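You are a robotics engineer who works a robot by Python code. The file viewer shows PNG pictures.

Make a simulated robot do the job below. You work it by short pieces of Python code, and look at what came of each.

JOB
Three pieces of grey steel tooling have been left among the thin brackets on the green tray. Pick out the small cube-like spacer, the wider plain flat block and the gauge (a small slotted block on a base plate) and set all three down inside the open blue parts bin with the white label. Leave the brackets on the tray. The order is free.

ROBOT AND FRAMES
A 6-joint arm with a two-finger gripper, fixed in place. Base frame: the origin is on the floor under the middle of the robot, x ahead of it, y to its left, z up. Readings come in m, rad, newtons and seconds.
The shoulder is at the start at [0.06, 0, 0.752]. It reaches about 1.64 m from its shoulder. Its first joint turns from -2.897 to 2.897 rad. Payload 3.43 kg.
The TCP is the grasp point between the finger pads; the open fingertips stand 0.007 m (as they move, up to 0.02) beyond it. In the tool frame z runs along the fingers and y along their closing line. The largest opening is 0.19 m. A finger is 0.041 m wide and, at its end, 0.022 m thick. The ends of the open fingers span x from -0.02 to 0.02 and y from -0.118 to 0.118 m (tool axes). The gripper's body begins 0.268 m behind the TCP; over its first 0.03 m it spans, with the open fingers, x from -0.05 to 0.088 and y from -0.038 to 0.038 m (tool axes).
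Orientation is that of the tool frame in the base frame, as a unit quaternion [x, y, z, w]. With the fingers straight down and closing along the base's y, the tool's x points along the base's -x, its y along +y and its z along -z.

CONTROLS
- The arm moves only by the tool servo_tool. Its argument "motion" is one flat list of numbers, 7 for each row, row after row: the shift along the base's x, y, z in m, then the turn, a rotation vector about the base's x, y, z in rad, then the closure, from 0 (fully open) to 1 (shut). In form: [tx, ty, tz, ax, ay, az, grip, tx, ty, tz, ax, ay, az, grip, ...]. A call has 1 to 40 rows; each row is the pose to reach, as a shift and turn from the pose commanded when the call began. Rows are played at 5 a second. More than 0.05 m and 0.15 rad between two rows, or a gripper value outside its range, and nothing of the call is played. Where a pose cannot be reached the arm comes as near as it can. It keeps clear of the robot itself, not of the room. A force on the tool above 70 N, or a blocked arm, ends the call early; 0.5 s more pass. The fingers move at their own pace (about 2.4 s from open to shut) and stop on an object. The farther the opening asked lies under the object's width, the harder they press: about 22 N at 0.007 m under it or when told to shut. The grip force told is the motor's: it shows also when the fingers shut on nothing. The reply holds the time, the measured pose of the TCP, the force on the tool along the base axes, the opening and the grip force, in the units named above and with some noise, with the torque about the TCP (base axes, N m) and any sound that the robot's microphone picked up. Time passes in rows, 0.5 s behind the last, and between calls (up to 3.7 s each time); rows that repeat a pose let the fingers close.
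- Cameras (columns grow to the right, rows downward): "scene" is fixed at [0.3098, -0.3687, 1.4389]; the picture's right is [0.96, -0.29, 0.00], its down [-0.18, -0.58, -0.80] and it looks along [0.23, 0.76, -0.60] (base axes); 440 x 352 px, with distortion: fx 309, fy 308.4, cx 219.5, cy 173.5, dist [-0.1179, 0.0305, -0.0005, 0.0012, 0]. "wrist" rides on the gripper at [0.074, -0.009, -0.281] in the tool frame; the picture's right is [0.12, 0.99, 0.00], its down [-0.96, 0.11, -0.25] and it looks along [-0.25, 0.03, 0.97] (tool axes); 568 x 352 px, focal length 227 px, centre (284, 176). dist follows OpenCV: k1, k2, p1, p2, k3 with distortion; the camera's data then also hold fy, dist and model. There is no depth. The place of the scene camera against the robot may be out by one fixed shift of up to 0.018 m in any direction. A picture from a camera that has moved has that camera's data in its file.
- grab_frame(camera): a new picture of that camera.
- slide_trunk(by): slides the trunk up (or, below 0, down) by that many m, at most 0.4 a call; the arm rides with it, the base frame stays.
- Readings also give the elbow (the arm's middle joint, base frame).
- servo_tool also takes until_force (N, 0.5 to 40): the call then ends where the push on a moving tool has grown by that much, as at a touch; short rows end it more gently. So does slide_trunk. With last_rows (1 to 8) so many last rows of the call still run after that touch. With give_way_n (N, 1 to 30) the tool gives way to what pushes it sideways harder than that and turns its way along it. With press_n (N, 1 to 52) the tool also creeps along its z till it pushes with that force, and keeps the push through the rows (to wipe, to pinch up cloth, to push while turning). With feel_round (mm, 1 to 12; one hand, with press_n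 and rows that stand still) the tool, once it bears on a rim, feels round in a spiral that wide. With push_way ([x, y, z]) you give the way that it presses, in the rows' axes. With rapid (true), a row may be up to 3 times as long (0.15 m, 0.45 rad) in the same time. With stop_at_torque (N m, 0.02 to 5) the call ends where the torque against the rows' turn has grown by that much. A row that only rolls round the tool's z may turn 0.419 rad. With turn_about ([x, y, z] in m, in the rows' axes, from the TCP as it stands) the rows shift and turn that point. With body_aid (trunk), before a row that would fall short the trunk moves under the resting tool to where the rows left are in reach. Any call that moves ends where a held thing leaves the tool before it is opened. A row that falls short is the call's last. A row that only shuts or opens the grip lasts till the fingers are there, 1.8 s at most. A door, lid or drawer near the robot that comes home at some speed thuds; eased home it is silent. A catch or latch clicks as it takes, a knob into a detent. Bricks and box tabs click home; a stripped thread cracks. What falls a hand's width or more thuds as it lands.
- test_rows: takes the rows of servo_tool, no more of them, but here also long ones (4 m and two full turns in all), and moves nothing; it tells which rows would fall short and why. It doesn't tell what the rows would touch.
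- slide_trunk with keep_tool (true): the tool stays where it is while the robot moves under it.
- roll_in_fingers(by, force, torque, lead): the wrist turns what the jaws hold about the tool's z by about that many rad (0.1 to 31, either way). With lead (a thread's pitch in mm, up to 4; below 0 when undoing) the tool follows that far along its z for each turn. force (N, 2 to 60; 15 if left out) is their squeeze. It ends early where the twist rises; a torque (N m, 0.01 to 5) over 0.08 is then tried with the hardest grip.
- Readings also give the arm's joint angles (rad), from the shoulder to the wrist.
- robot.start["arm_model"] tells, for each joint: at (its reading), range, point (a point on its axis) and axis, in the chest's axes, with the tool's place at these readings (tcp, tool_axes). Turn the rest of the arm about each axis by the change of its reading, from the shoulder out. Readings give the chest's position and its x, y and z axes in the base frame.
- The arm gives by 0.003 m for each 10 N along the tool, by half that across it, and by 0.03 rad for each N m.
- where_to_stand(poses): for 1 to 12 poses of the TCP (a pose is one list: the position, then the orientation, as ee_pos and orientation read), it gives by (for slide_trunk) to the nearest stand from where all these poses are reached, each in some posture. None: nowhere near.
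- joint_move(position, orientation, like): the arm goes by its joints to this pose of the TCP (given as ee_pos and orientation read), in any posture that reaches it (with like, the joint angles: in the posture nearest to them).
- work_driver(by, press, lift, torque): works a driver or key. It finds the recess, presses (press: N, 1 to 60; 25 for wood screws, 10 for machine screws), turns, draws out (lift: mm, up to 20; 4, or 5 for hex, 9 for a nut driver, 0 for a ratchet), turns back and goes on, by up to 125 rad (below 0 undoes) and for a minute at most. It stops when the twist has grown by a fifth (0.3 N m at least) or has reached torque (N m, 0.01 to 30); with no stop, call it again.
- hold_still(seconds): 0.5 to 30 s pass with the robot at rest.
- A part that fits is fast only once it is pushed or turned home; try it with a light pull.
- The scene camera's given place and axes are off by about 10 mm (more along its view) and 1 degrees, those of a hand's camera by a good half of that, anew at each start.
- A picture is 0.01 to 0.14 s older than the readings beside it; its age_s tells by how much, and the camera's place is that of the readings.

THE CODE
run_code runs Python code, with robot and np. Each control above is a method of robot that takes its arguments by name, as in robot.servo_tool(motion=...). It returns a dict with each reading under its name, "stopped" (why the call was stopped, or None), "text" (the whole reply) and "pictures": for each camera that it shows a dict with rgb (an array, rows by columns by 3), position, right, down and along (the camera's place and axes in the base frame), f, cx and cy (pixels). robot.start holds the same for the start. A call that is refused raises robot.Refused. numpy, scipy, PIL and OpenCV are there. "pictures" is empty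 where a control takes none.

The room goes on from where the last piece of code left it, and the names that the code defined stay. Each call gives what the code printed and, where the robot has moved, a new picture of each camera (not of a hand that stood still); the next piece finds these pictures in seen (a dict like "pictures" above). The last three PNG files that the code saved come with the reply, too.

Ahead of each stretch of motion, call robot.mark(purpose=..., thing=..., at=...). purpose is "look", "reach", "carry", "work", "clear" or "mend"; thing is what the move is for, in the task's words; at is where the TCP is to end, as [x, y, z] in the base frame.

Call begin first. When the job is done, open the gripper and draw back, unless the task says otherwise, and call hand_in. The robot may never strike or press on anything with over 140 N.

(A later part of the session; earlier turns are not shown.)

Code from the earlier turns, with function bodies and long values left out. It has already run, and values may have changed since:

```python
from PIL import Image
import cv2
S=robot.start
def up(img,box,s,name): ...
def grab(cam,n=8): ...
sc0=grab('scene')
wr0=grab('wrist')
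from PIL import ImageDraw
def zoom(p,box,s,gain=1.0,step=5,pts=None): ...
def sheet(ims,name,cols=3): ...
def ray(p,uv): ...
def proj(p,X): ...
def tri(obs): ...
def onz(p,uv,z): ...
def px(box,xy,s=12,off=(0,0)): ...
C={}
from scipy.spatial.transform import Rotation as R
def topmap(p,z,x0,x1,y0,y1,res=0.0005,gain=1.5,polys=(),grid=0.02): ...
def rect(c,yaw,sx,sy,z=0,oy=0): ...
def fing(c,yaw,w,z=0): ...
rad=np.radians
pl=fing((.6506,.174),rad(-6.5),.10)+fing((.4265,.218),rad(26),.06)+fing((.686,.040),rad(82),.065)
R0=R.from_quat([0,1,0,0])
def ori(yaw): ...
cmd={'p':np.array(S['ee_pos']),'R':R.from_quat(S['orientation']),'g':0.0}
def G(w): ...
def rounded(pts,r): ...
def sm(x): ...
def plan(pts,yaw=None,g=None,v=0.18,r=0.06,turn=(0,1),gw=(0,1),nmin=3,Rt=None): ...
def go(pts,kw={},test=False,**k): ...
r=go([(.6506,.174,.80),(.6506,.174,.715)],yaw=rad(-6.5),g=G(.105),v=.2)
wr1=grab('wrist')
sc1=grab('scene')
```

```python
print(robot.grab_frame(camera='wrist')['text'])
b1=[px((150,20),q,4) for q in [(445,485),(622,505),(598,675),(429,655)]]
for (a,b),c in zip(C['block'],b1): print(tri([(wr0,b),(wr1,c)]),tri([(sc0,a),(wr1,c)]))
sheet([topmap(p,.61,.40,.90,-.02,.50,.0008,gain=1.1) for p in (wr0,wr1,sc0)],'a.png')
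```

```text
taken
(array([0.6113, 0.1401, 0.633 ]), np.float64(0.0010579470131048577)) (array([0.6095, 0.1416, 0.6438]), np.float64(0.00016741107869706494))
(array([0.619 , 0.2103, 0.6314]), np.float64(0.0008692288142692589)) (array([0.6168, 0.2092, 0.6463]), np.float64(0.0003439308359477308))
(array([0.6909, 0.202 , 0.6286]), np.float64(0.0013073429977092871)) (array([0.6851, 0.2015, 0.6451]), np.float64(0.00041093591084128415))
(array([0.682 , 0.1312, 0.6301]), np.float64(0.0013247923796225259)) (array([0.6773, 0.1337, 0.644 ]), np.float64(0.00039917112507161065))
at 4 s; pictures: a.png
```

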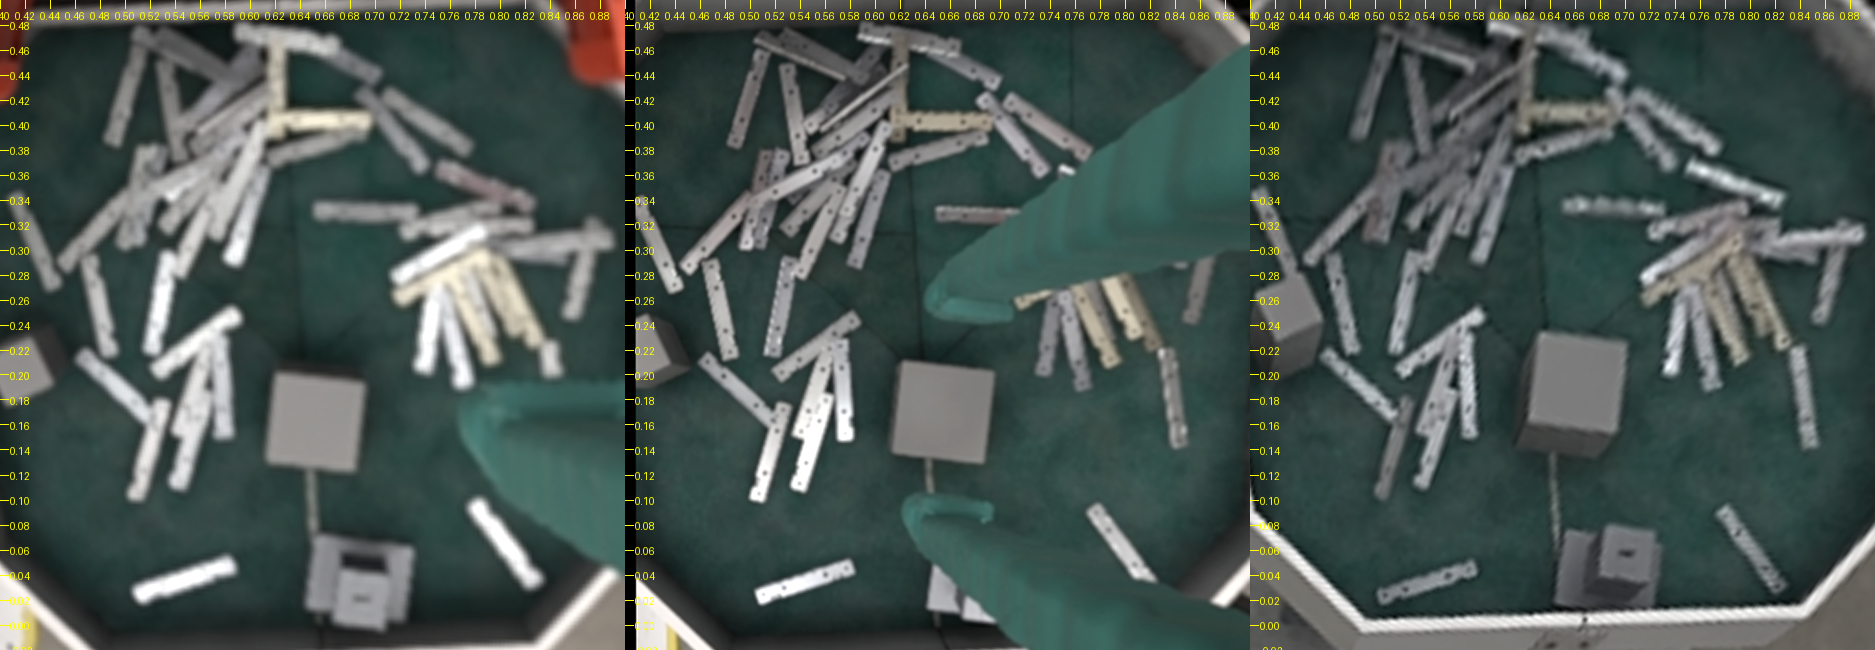

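```python
from scipy.optimize import least_squares
def patch(p,c,z,h,res=.0005):
    xs=np.arange(-h,h+1e-9,res);X,Y=np.meshgrid(c[0]+xs,c[1]+xs)
    uv=proj(p,np.stack([X.ravel(),Y.ravel(),np.full(X.size,z)],1)).astype(np.float32)
    a=cv2.remap(p['f32'][...,0].astype(np.float32),uv[:,0].reshape(X.shape),uv[:,1].reshape(X.shape),cv2.INTER_CUBIC)
    return cv2.GaussianBlur(a,(0,0),3)
def match(pa,pb,c,z=.61,h=.016,srch=.012):
    T=patch(pa,c,z,h);I=patch(pb,c,z,h+srch);M=cv2.matchTemplate(I,T,cv2.TM_CCOEFF_NORMED);_,mx,_,l=cv2.minMaxLoc(M)
    d=np.array(l)*.0005-srch;return proj(pb,[c[0]+d[0],c[1]+d[1],z])[0],mx,d
feat=[(.512,.026),(.582,.046),(.510,.106),(.543,.115),(.578,.155),(.588,.246),(.522,.222),(.656,.331),(.491,.39),(.587,.295),(.782,.095),(.74,.207),(.77,.195),(.738,.368),(.442,.275),(.475,.217),(.70,.44),(.415,.34),(.826,.037)]
cams={'sc':sc0,'w0':wr0,'w1':wr1}
obs={}
def addfeat(k,thr=.88):
    for i,c in enumerate(feat):
        uv,mx,d=match(wr0,cams[k],c)
        if mx>thr and np.abs(d).max()<.0115: obs.setdefault(('f',i),{'w0':proj(wr0,[*c,.61])[0]})[k]=uv
        print(k,i,round(mx,2),d*1000,end=' | ')
    print()
addfeat('sc');addfeat('w1')
for nm in ('cube','block','gauge','bin'):
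    for i,(a,b) in enumerate(C[nm]): obs[(nm,i)]={'sc':a,'w0':b}
for i in range(4): obs[('block',i)]['w1']=b1[i]
def adj(p,d):
    B=np.array([p['right'],p['down'],p['along']]).T;U,_,V=np.linalg.svd(B);B=U@V
    B2=B@R.from_rotvec(d[3:6]).as_matrix();q=dict(p);q.update(position=p['position']+B@d[:3],right=B2[:,0],down=B2[:,1],along=B2[:,2]);return q
known=[]
def BA():
    global cal,PT,dW,dS
    keys=list(obs);wk=[k for k in cams if k!='sc'];n0=12+6*len(wk)
    def mk(x):
        c={'sc':adj(sc0,x[:6])}
        for j,k in enumerate(wk): c[k]=adj(cams[k],x[6:12]+x[12+6*j:18+6*j])
        return c
    def f(x):
        c=mk(x);X=x[n0:].reshape(-1,3);e=[x[:6]/np.array([.008,.008,.012,.012,.012,.012]),x[6:12]/np.array([.004,.004,.006,.007,.007,.007]),x[12:n0]/np.tile([.0006]*3+[.0015]*3,len(wk))]
        for k in c:
            idx=[i for i,q in enumerate(keys) if k in obs[q]]
            if idx: e.append(((proj(c[k],X[idx])-np.array([obs[keys[i]][k] for i in idx]))/.35).ravel())
        for k,P,uv,sg in known: e.append((proj(c[k],P)[0]-uv)/sg)
        return np.concatenate(e)
    x0=np.r_[np.zeros(n0),np.concatenate([tri([(cams[k],uv) for k,uv in obs[q].items()])[0] for q in keys])]
    s=least_squares(f,x0,loss='soft_l1',f_scale=2,x_scale=.001);cal=mk(s.x);PT=dict(zip(keys,s.x[n0:].reshape(-1,3)));dS=s.x[:6];dW=s.x[6:12]
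    sd=np.sqrt(np.diag(np.linalg.inv(s.jac.T@s.jac)))
    print('rms',np.sqrt(np.mean(s.fun**2)),'dS',dS,'dW',dW,'sd pt',sd[n0:n0+3])
BA()
for k,v in PT.items(): print(k,v)
def tipbox(pos,q,w,ext):
    Rm=R.from_quat(q);out=[]
    for s in(-1,1):
        P=np.array([[-.0205,s*w/2,ext],[.0205,s*w/2,ext],[.0205,s*(w/2+.022),ext],[-.0205,s*(w/2+.022),ext],[-.0205,s*w/2,ext]]);out.append(Rm.apply(P)+pos)
    out.append(np.array([pos]));return out
t0=tipbox(S['ee_pos'],S['orientation'],.19,.007);t1=tipbox(r['ee_pos'],r['orientation'],.1052,.016);r1=r
sheet([zoom(sc0,(240,60,300,120),9,1.2,pts=[proj(cal['sc'],P) for P in t0]),zoom(sc1,(245,210,305,270),9,1.2,pts=[proj(cal['sc'],P) for P in t1]),zoom(wr1,(215,110,350,245),4,1.8,pts=[proj(cal['w1'],P) for P in t1])],'a.png')
```

```text
sc 0 0.96 [-5.5 -2. ] | sc 1 0.96 [-6.5 -2.5] | sc 2 0.95 [-4.  2.] | sc 3 0.95 [-5.   0.5] | sc 4 0.92 [-4.5  1. ] | sc 5 0.96 [-4.   0.5] | sc 6 0.97 [-5.  0.] | sc 7 0.96 [-0.5  4. ] | sc 8 0.98 [-3.5  4.5] | sc 9 0.95 [-3.5  1.5] | sc 10 0.96 [-1.5 -5. ] | sc 11 0.95 [-2.5 -2.5] | sc 12 0.97 [-1.5 -1.5] | sc 13 0.97 [-1.5  1.5] | sc 14 0.36 [-6.  7.] | sc 15 0.94 [-5.  1.] | sc 16 0.95 [-1.5  1. ] | sc 17 0.99 [-5.  3.] | sc 18 0.96 [-5.  -2.5] | 
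w1 0 0.98 [-3. -2.] | w1 1 0.98 [-4.5 -1.5] | w1 2 0.98 [-3.  -1.5] | w1 3 0.98 [-3.  -1.5] | w1 4 0.95 [-3.5 -2.5] | w1 5 0.96 [-4. -3.] | w1 6 0.96 [-3.5 -3. ] | w1 7 0.97 [-2.5 -2. ] | w1 8 0.98 [-2.5 -2. ] | w1 9 0.95 [-2.5 -3. ] | w1 10 0.98 [-5. -4.] | w1 11 0.97 [-4.5 -3.5] | w1 12 0.97 [-5.  -2.5] | w1 13 0.94 [-4.  -3.5] | w1 14 0.98 [-2.5 -2. ] | w1 15 0.96 [-3. -3.] | w1 16 0.94 [-3.5 -4.5] | w1 17 0.92 [-0.5 -4. ] | w1 18 0.96 [-11.   4.] | 
rms 0.5290732868030991 dS [ 0.0014  0.0104  0.0025  0.0058 -0.0011 -0.0008] dW [ 0.0013  0.0008 -0.0042  0.0024 -0.0019  0.0029] sd pt [0.0043 0.0043 0.0061]
('f', 0) [0.5063 0.0221 0.6073]
('f', 1) [0.5762 0.0422 0.6058]
('f', 2) [0.505  0.1045 0.6098]
('f', 3) [0.5381 0.1131 0.6078]
('f', 4) [0.5734 0.153  0.6081]
('f', 5) [0.5835 0.2449 0.6068]
('f', 6) [0.5166 0.2207 0.6065]
('f', 7) [0.6535 0.3309 0.6104]
('f', 8) [0.4871 0.3912 0.6098]
('f', 9) [0.5837 0.2946 0.6074]
('f', 10) [0.7802 0.0896 0.6053]
('f', 11) [0.7379 0.2043 0.6055]
('f', 12) [0.7678 0.1928 0.6065]
('f', 13) [0.7359 0.3676 0.6078]
('f', 15) [0.4694 0.2157 0.6075]
('f', 16) [0.6982 0.4404 0.607 ]
('f', 17) [0.4104 0.3404 0.6065]
('f', 18) [0.8224 0.0358 0.6016]
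('f', 14) [0.4371 0.2752 0.6098]
('cube', 0) [0.4149 0.1899 0.656 ]
('cube', 1) [0.3973 0.2259 0.6556]
('cube', 2) [0.4327 0.2436 0.6539]
('cube', 3) [0.4502 0.207  0.6522]
('cube', 4) [0.4513 0.2088 0.6079]
('block', 0) [0.6092 0.1412 0.6392]
('block', 1) [0.6171 0.211  0.6385]
('block', 2) [0.6876 0.2029 0.637 ]
('block', 3) [0.6785 0.1331 0.6392]
('gauge', 0) [0.6609 0.02   0.6452]
('gauge', 1) [0.667  0.0607 0.643 ]
('gauge', 2) [0.7054 0.0553 0.6418]
('gauge', 3) [0.6998 0.0141 0.6446]
('gauge', 4) [0.6486 0.073  0.6126]
('gauge', 5) [0.6388 0.0133 0.6141]
('gauge', 6) [0.7271 0.0613 0.6096]
('bin', 0) [0.564  0.7518 0.8433]
('bin', 1) [0.7098 0.7555 0.843 ]
('bin', 2) [0.7121 0.5246 0.8431]
('bin', 3) [0.5651 0.5232 0.8429]
('bin', 4) [0.7017 0.7492 0.7273]
('bin', 5) [0.5852 0.5176 0.7811]
('bin', 6) [0.6899 0.5181 0.7833]
at 4 s; pictures: a.png
```

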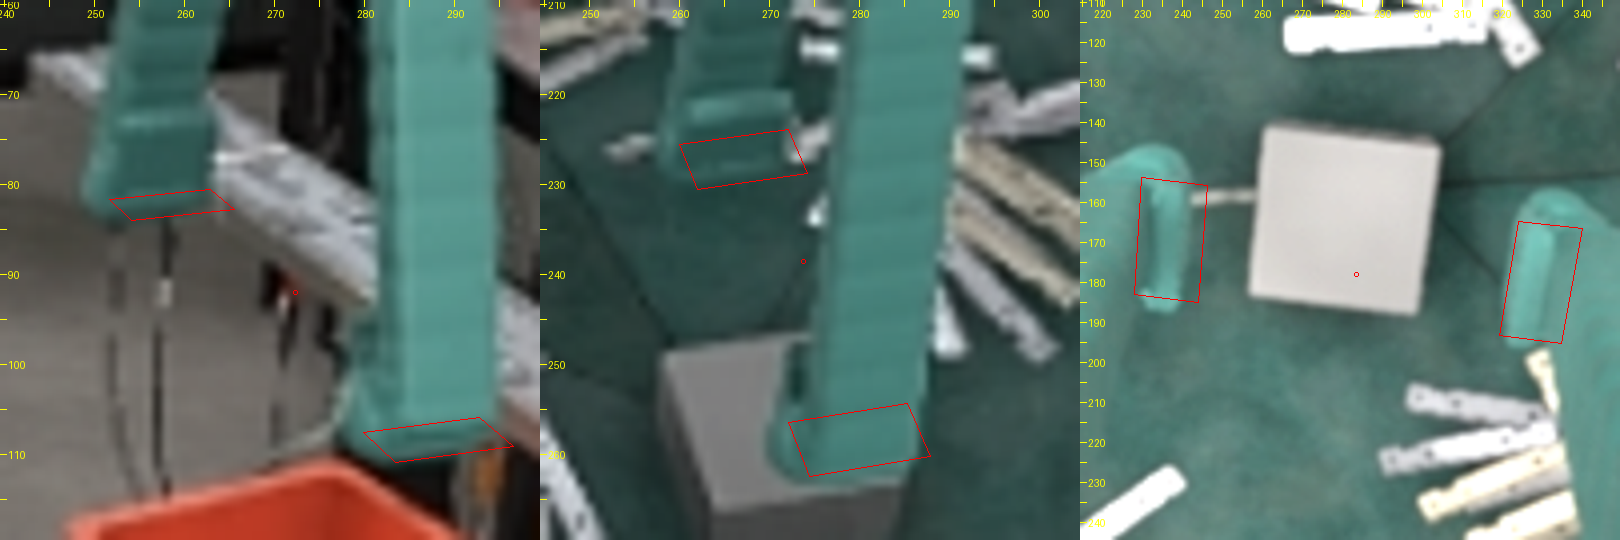

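```python
sheet([zoom(wr1,(210,138,260,198),10,2.2),zoom(wr1,(305,148,355,208),10,2.2),zoom(sc1,(250,205,300,265),10,1.8),zoom(wr0,(170,135,220,195),10,2.2),zoom(wr0,(340,150,390,210),10,2.2),zoom(sc0,(246,58,296,118),10,1.5)],'a.png')
sheet([zoom(sc1,(240,120,320,270),7,1.2),zoom(sc0,(240,0,320,120),7,1.2)],'b.png',2)
```

```text
at 4 s; pictures: a.png, b.png
```

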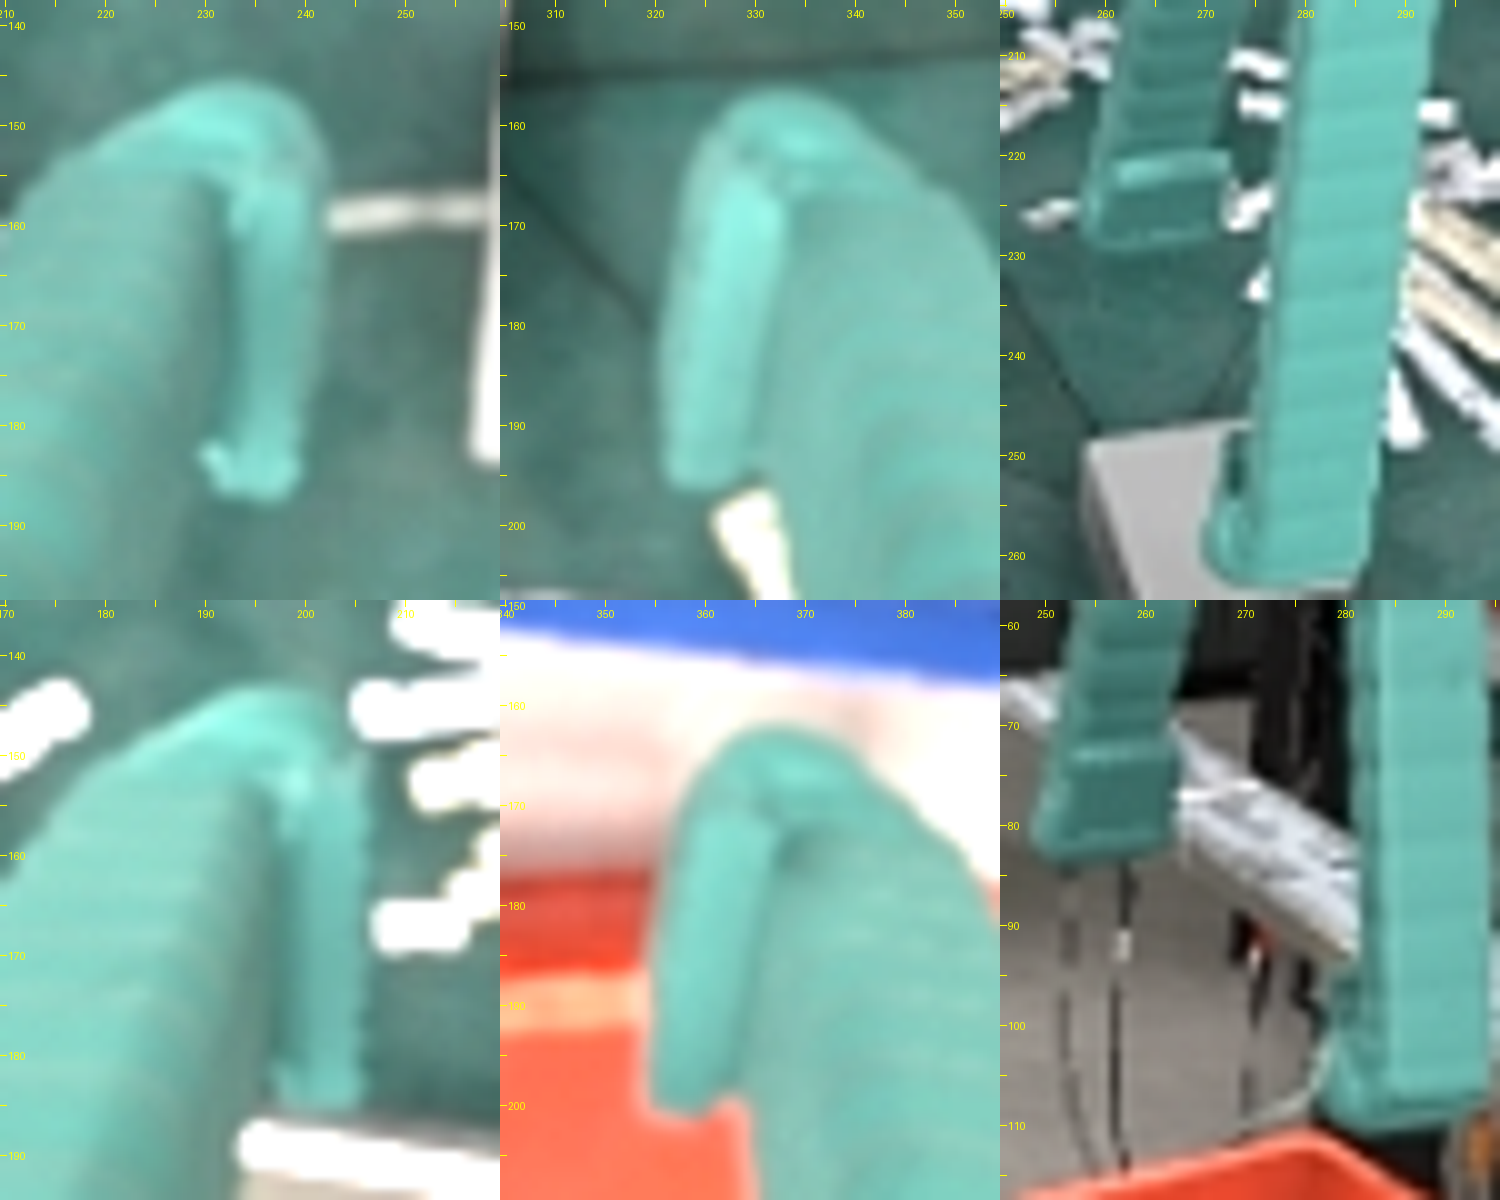

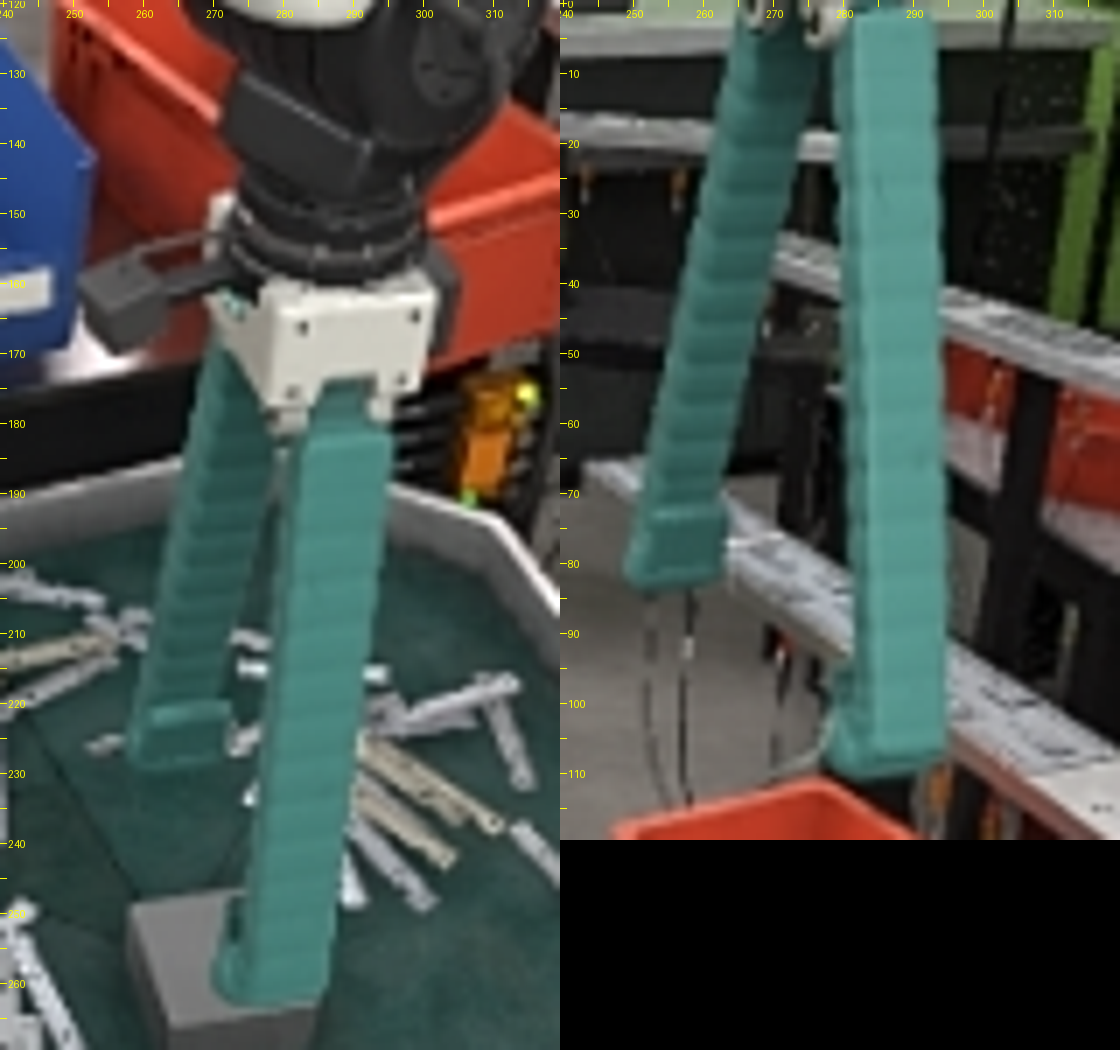

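```python
def T(r,P): return R.from_quat(r['orientation']).apply(P)+r['ee_pos']
th=np.linspace(0,2*np.pi,40)
def model(r,w):
    L=[np.array([[0,0,0],[0,0,-.42]]),np.c_[.035*np.cos(th),.035*np.sin(th),np.full(40,-.345)],np.array([[0,-.038,-.268],[0,-w/2-.022,.005]]),np.array([[0,.012,-.268],[0,w/2+.006,-.02]]),np.array([[.074,-.009,-.281]]),
       np.array([[-.02,w/2,-.022],[.02,w/2,-.022],[.02,w/2,.016],[-.02,w/2,.016],[-.02,w/2,-.022]])]
    return [T(r,P) for P in L]
sheet([zoom(sc1,(240,120,320,270),7,1.6,pts=[proj(cal['sc'],P) for P in model(r1,.1052)]),zoom(sc0,(240,0,320,120),7,1.2,pts=[proj(cal['sc'],P) for P in model(S,.19)])],'b.png',2)
def side(r,w,x): return [T(r,np.array([[x,s*(w/2+.015),0],[x,s*((w/2+.015)*.3+.025*.7),-.268*.7]])) for s in(-1,1)]
zoom(wr1,(0,120,568,352),3,1.8,10,pts=[proj(cal['w1'],P) for P in side(r1,.1052,.017)+side(r1,.1052,-.017)]).save('a.png')
```

```text
at 4 s; pictures: b.png, a.png
```

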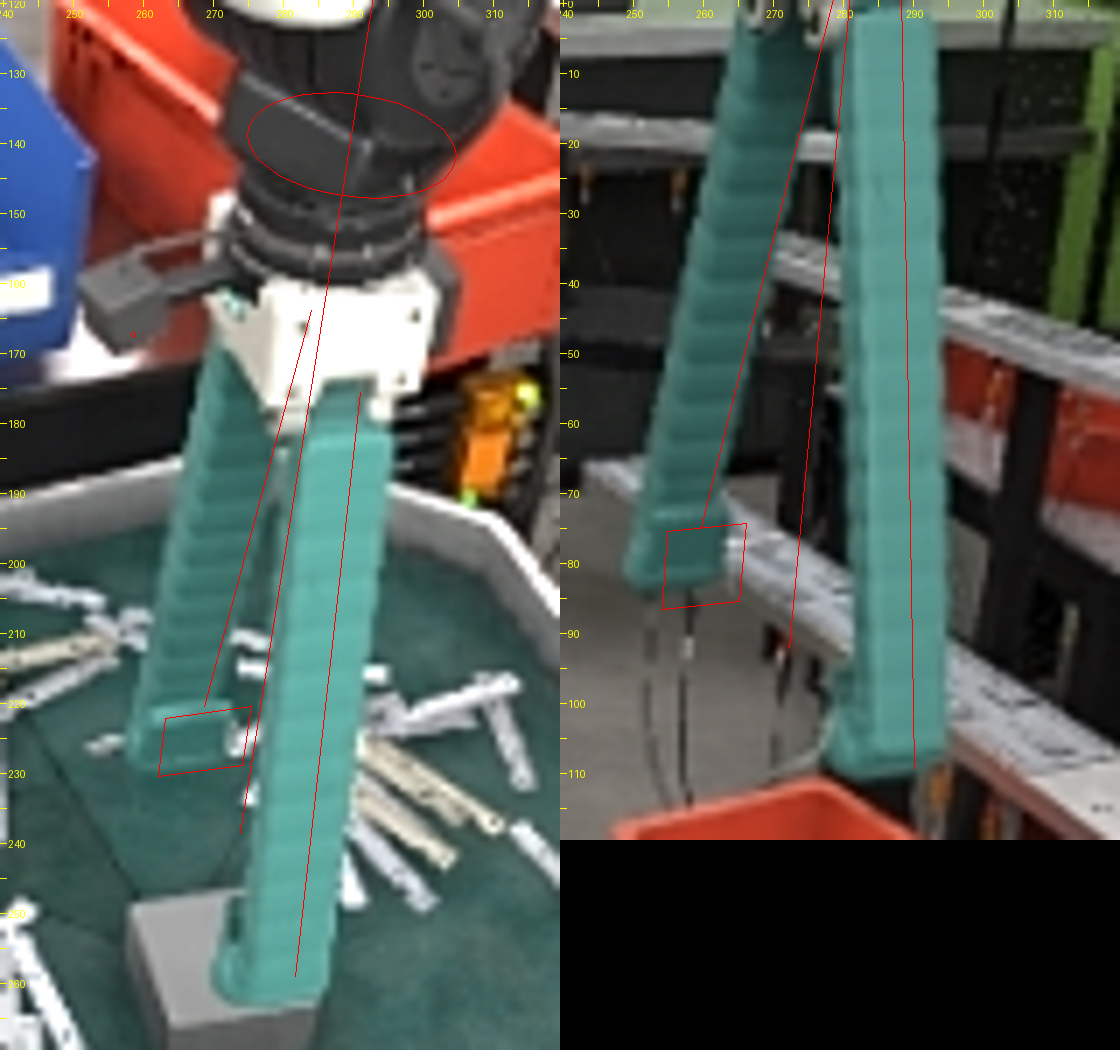

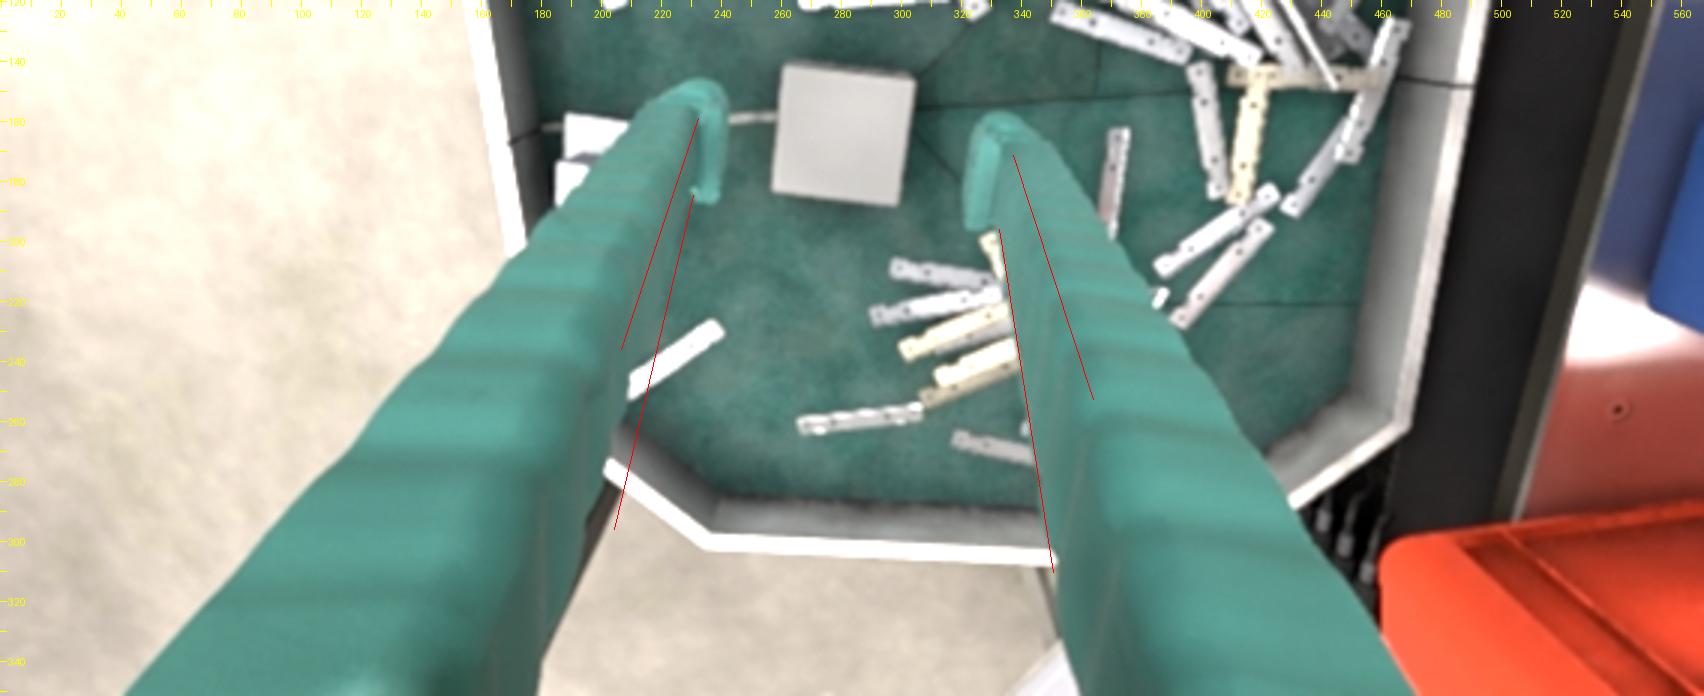

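```python
obs.pop(('f',18),None)
A=np.array
known=[('sc',T(r1,[0,.051,-.022]),A([266.7,221.5]),A([.7,1])),('sc',T(r1,[0,0,-.32]),A([286,148]),A([.7,50])),('sc',T(r1,[0,-.038,-.268]),A([288.7,176]),A([.7,5])),
('sc',T(r1,[0,-.0746,.014]),A([280.5,262]),A([.7,1.2])),('sc',T(r1,[0,.055,.016]),A([266,229.3]),A([1,1])),
('sc',T(S,[0,.09,-.03]),A([257.8,73]),A([.8,1.2])),('sc',T(S,[0,.098,.007]),A([257,83.3]),A([1,1])),
('w1',T(r1,[-.019,0,-.022]),A([280,192]),A([.7,1.2])),('w1',T(r1,[.0205,0,.012]),A([283,151]),A([1.5,4])),('w0',T(S,[-.019,0,-.03]),A([280,193.2]),A([.7,1.2]))]
BA()
def rep():
    for nm in('cube','block','gauge','bin'):
        P=A([PT[(nm,i)] for i in range(4)]);e1=(P[1]-P[0]+P[2]-P[3])/2;e2=(P[3]-P[0]+P[2]-P[1])/2
        print(nm,P.mean(0),np.linalg.norm(e1).round(4),np.linalg.norm(e2).round(4),np.degrees(np.arctan2(e1[1],e1[0])).round(1),np.degrees(np.arctan2(e2[1],e2[0])).round(1))
    print('brackets z',A([v[2] for k,v in PT.items() if k[0]=='f']))
rep()
for k,P,uv,sg in known: print(k,proj(cal[k],P)[0]-uv)
```

```text
rms 0.4538630681605237 dS [0.0042 0.0094 0.0079 0.0065 0.0041 0.0023] dW [ 0.0023  0.0077 -0.0006  0.0009 -0.003   0.0089] sd pt [0.0015 0.0013 0.0028]
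cube [0.432  0.2196 0.6531] 0.0403 0.0394 115.5 25.8
block [0.6557 0.1736 0.6374] 0.0702 0.0703 82.7 -7.0
gauge [0.6901 0.0389 0.6428] 0.0414 0.039 81.5 -8.7
bin [0.648  0.6399 0.842 ] 0.1462 0.2293 0.7 -89.9
brackets z [0.6059 0.6046 0.6085 0.6066 0.607  0.6058 0.6053 0.6094 0.6085 0.6063
 0.6042 0.6046 0.6055 0.6069 0.6063 0.606  0.6052 0.6084]
sc [0.6876 0.7351]
sc [-0.0668  1.2122]
sc [ 0.0171 -0.0875]
sc [-1.2221 -0.292 ]
sc [-0.1834  0.4414]
sc [ 0.9334 -0.0871]
sc [-0.0047 -0.2718]
w1 [0.5177 0.0082]
w1 [1.1412 4.259 ]
w0 [-0.5672  0.3555]
at 4 s; pictures: none, as the robot has not moved
```

```python
print(T(r1,[.074,-.009,-.281]),wr1['position'],T(S,[.074,-.009,-.281]),wr0['position'])
robot.mark(purpose='reach',thing='wider plain flat block',at=[.6557,.1736,.629])
r2=go([(.6557,.1716,.6305)],yaw=rad(-7),g=G(.095),v=.09)
wr2=grab('wrist');sc2=grab('scene')
sheet([zoom(wr2,(210,110,360,240),5,1.6,10,pts=[proj(adj(wr2,dW),T(r2,[0,0,-.008]))]),zoom(sc2,(235,215,310,290),9,1.5,10)],'a.png',2)
```

```text
[0.5769 0.1784 0.9943] [0.5766 0.1786 0.9933] [0.6521 0.4287 1.3494] [0.6524 0.4318 1.3482]
time: 6.4
ee_pos: [0.6566, 0.1726, 0.6305]
orientation: [0.061, 0.998, -0.001, -0.002]
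wrist_force: [0.1, 0.2, -0.4]
torque: [0.04, -0.01, -0.02]
grip_width: 0.0945
finger_force: 0.0
joint angles: [-0.305, 0.321, 0.0, 2.142, -0.023, 0.689, 0.447]
elbow: [0.3165, 0.08, 1.4056]
joints allow a turn about the tool's z of: [2.618, -3.316]
trunk travel left (down, up): [-0.127, 0.113]
chest position: [-0.0002, -0.0094, 0.7538]
chest axes: [[1.0, 0.0, -0.0001], [0.0, 0.9999, 0.0127], [0.0001, -0.0127, 0.9999]]
at 6 s; pictures: scene, wrist, a.png
```

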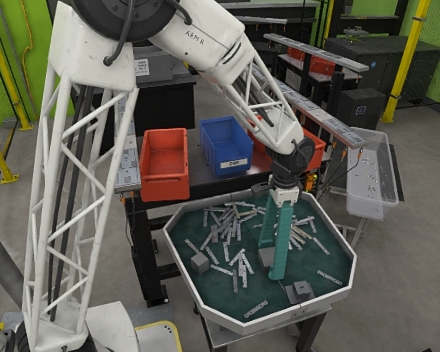

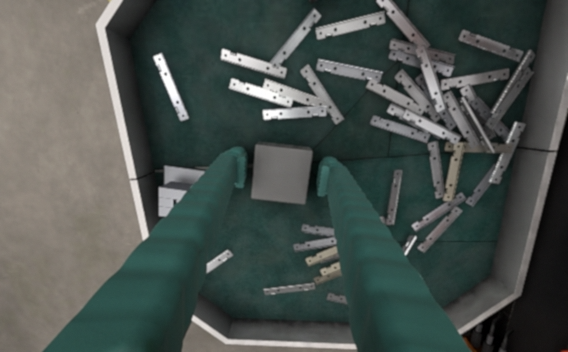

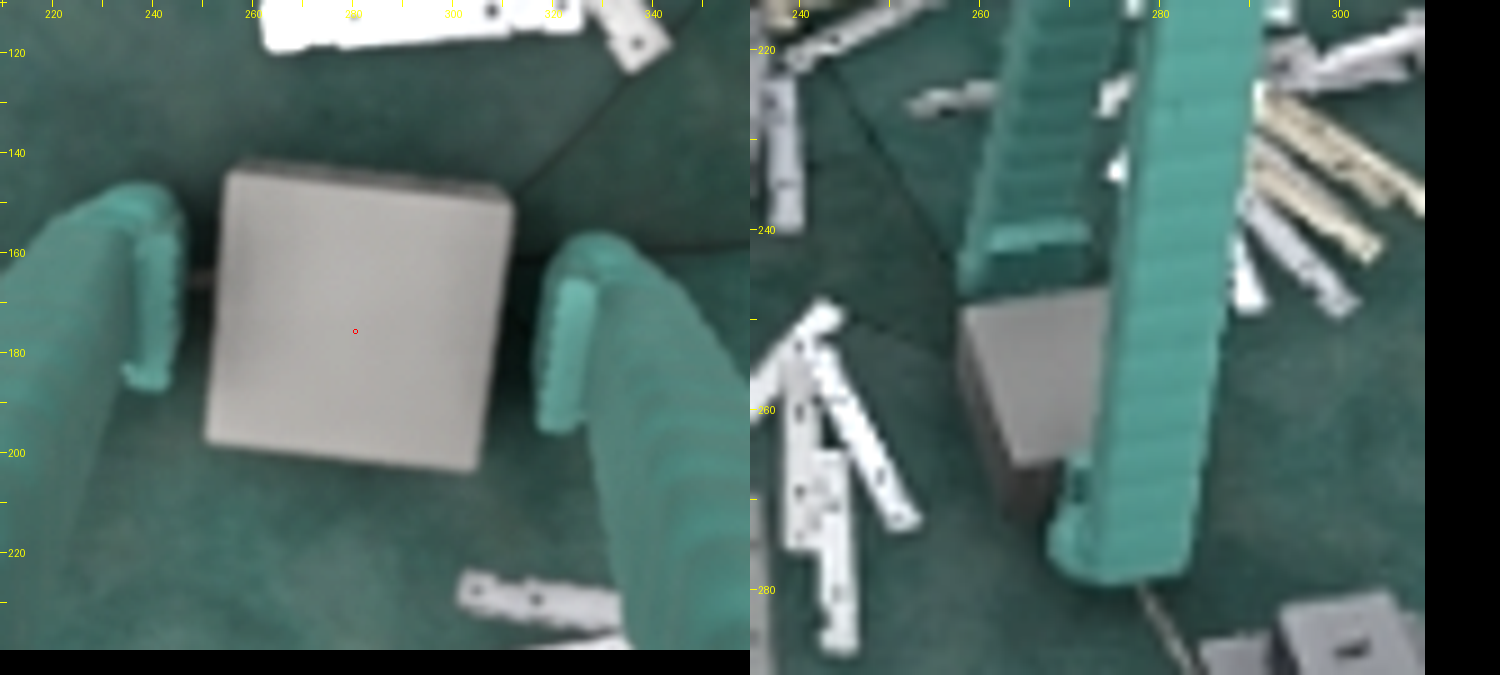

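```python
cams['w2']=wr2
feat=feat[:18]
addfeat('w2',.93)
for i,q in enumerate([(229,170),(515,205),(478,472),(204,442)]): obs[('block',i)]['w2']=px((210,110),q,5)
known+= [('w2',T(r2,[-.019,0,-.022]),A([280.2,192]),A([.7,1.2]))]
BA();rep()
print(T(r2,[.074,-.009,-.281]),wr2['position'])
```

```text
w2 0 0.98 [-2.5 -1. ] | w2 1 0.97 [-5.5 -1.5] | w2 2 0.98 [-3. -1.] | w2 3 0.98 [-3.5 -1.5] | w2 4 0.95 [-4. -2.] | w2 5 0.95 [-4.5 -3.5] | w2 6 0.96 [-3.5 -3. ] | w2 7 0.95 [-2.5 -3. ] | w2 8 0.96 [-3.5 -4. ] | w2 9 0.93 [-3.5 -4. ] | w2 10 0.97 [-6.  -4.5] | w2 11 0.97 [-5.  -2.5] | w2 12 0.95 [-6.  -2.5] | w2 13 0.91 [-5.5 -5. ] | w2 14 0.21 [12. 12.] | w2 15 0.94 [-3. -3.] | w2 16 0.95 [-4. -5.] | w2 17 0.0 [-12. -12.] | 
rms 0.527055229459791 dS [0.0029 0.0073 0.0072 0.0043 0.0057 0.0012] dW [ 0.0024  0.0082 -0.0013  0.0009 -0.0054  0.0088] sd pt [0.0013 0.0012 0.0026]
cube [0.4321 0.2185 0.6538] 0.0403 0.0395 115.4 25.8
block [0.656  0.1724 0.6384] 0.0701 0.0699 82.4 -7.1
gauge [0.6902 0.0377 0.6441] 0.0414 0.039 81.5 -8.7
bin [0.6484 0.6395 0.8417] 0.1464 0.2297 0.6 -90.0
brackets z [0.6067 0.6064 0.6093 0.6077 0.608  0.6065 0.6062 0.6094 0.6081 0.607
 0.6063 0.6062 0.6065 0.6073 0.6073 0.6068 0.6055 0.609 ]
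[0.5832 0.1732 0.9118] [0.5815 0.1767 0.909 ]
at 6 s; pictures: none, as the robot has not moved
```

```python
def grip(g,n=2):
    r=robot.servo_tool(motion=[0,0,0,0,0,0,g]*n);cmd['g']=g;print(r['text']);return r
r3=grip(G(.05),2)
def Bm(p):
    B=np.array([p['right'],p['down'],p['along']]).T;return R.from_matrix(B)
Rc=R.concatenate([R.from_quat(q['orientation']).inv()*Bm(p) for q,p in[(S,wr0),(r1,wr1),(r2,wr2)]]);print(Rc.as_rotvec());Rc=Rc.mean()
def tcp_of(p):
    Rt=Bm(p)*Rc.inv();return p['position']-Rt.apply([.074,-.009,-.281]),Rt
wr3=grab('wrist')
for p in(wr0,wr1,wr2,wr3): t,Rt=tcp_of(p);print(t,(Rt*R0.inv()).as_rotvec())
zoom(wr3,(210,110,360,240),5,1.6,10).save('a.png')
go([(.656,.172,.90),(.665,.50,.90),(.668,.66,.89)],yaw=0,test=True,r=.15)
```

```text
time: 7.6
ee_pos: [0.6561, 0.174, 0.6288]
orientation: [0.062, 0.998, -0.001, -0.001]
wrist_force: [-1.6, -3.3, 0.0]
mean force: [-0.79, -1.38, 0.65]
torque: [0.01, -0.08, 0.04]
grip_width: 0.0701
finger_force: 21.7
joint angles: [-0.304, 0.319, 0.0, 2.143, -0.017, 0.689, 0.442]
elbow: [0.3135, 0.0792, 1.4062]
joints allow a turn about the tool's z of: [2.618, -3.316]
trunk travel left (down, up): [-0.127, 0.113]
chest position: [-0.0003, -0.0095, 0.7538]
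chest axes: [[1.0, -0.0002, 0.0], [0.0002, 0.9999, 0.0128], [0.0, -0.0128, 0.9999]]
[[-0.2021 -0.1829  1.4418]
 [-0.2052 -0.1827  1.4429]
 [-0.2024 -0.1832  1.4443]]
[0.7267 0.4419 1.0673] [ 0.0031 -0.0013  0.0032]
[0.6503 0.1783 0.7121] [-0.0026  0.0028 -0.1159]
[0.6548 0.1759 0.6277] [-0.0025  0.0044 -0.1234]
[0.6551 0.1735 0.6284] [ 0.0001  0.004  -0.1271]
26 every row is in reach
at 8 s; pictures: scene, wrist, a.png
```

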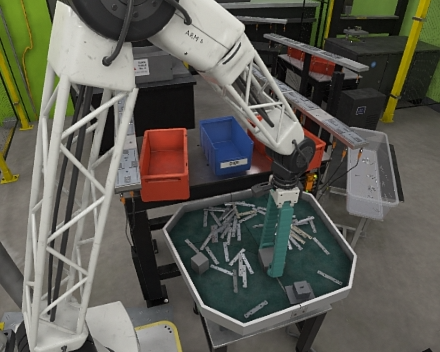

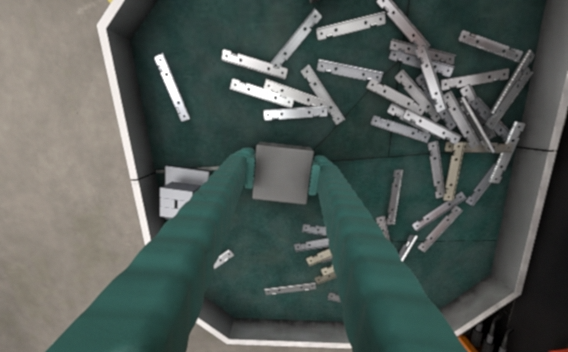

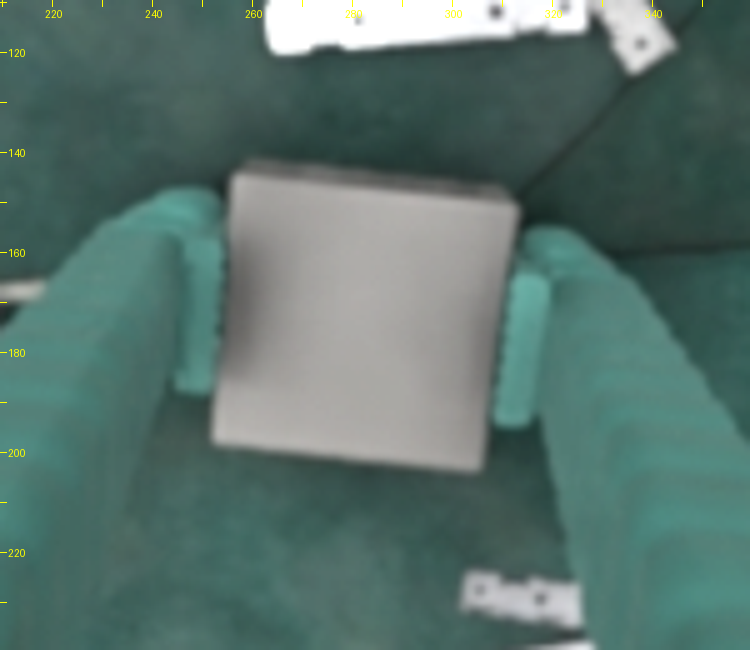

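```python
robot.mark(purpose='carry',thing='wider plain flat block',at=[.672,.672,.752])
r4=go([(.6557,.176,.675)],v=.07)
wr4=grab('wrist')
sheet([zoom(p,(210,110,360,240),5,1.6,10) for p in(wr3,wr4)],'a.png',2)
```

```text
time: 9.0
ee_pos: [0.6577, 0.179, 0.6737]
orientation: [0.062, 0.998, -0.001, -0.001]
wrist_force: [0.1, 0.2, -12.7]
torque: [0.01, 0.03, 0.0]
grip_width: 0.0701
finger_force: 21.7
joint angles: [-0.312, 0.274, 0.0, 2.098, -0.021, 0.775, 0.452]
elbow: [0.2869, 0.0749, 1.4191]
joints allow a turn about the tool's z of: [2.443, -3.316]
trunk travel left (down, up): [-0.127, 0.113]
chest position: [-0.0001, -0.0094, 0.7537]
chest axes: [[1.0, 0.0, -0.0003], [0.0, 0.9999, 0.0126], [0.0003, -0.0126, 0.9999]]
at 9 s; pictures: scene, wrist, a.png
```

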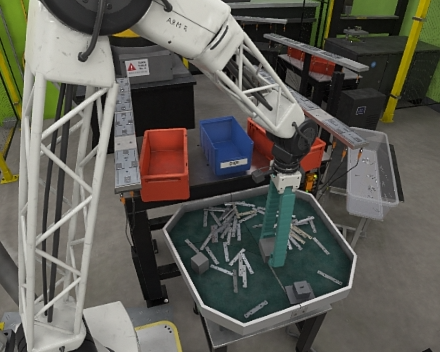

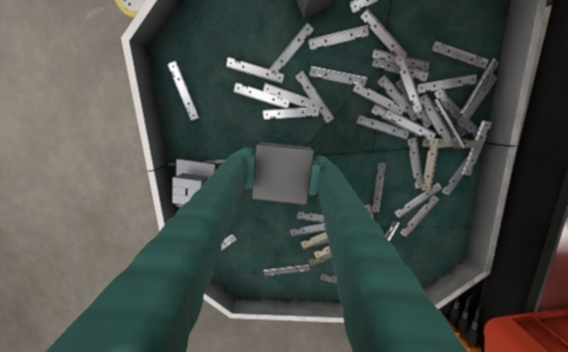

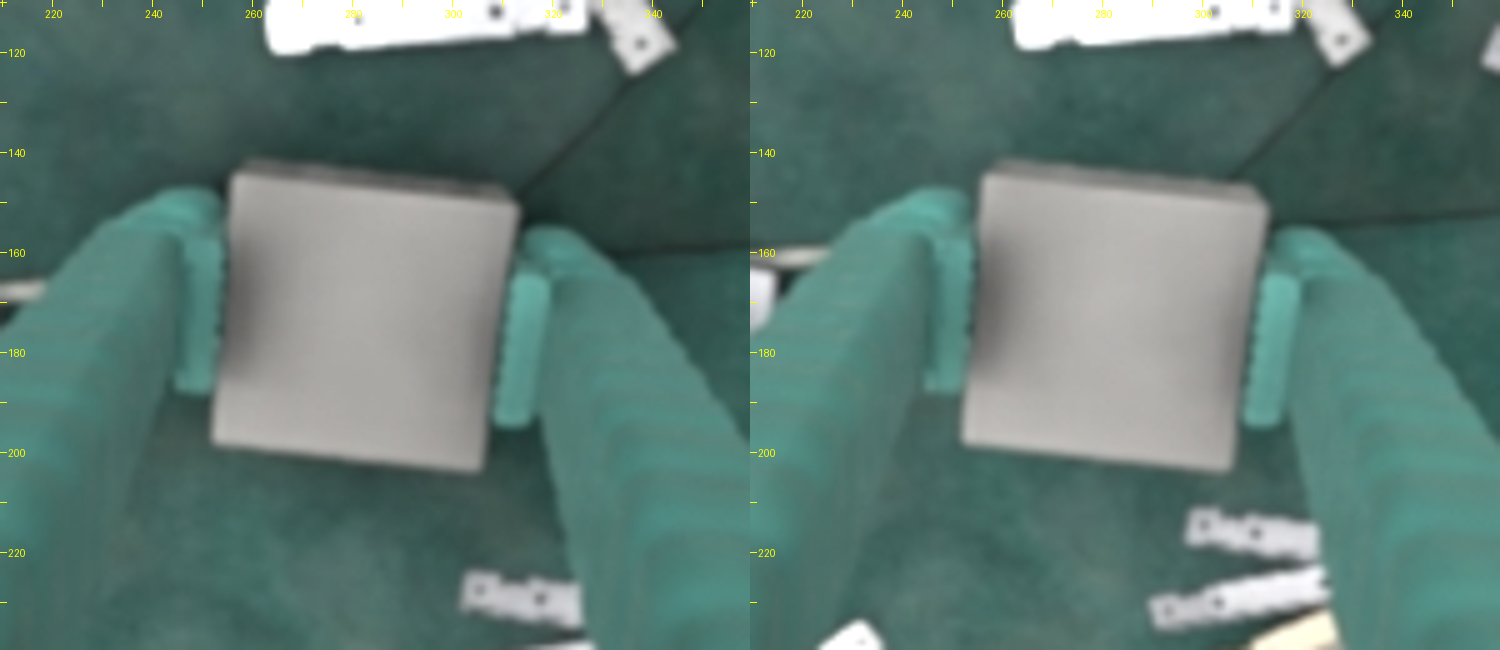

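```python
r5=go([(.662,.33,.90),(.672,.672,.89)],yaw=rad(.3),v=.18,r=.13)
wr5=grab('wrist');sc5=grab('scene')
zoom(wr5,(150,70,380,250),6,1.5,10).save('a.png')
zoom(sc5,(185,80,275,185),8,1.5,10).save('b.png')
print(tcp_of(wr5)[0])
```

```text
time: 14.0
ee_pos: [0.6723, 0.6748, 0.8892]
orientation: [-0.002, 1.0, 0.0, -0.001]
wrist_force: [-0.3, 0.3, -12.8]
torque: [-0.04, 0.01, -0.03]
grip_width: 0.0701
finger_force: 21.7
joint angles: [-0.845, 0.55, 0.0, 1.185, -0.007, 1.415, 0.843]
elbow: [0.3312, 0.3078, 1.3293]
joints allow a turn about the tool's z of: [2.094, -3.84]
trunk travel left (down, up): [-0.127, 0.113]
chest position: [-0.0001, -0.009, 0.7537]
chest axes: [[1.0, 0.0, -0.0003], [0.0, 0.9999, 0.0121], [0.0003, -0.0121, 0.9999]]
[0.6717 0.6756 0.8878]
at 14 s; pictures: scene, wrist, a.png, b.png
```

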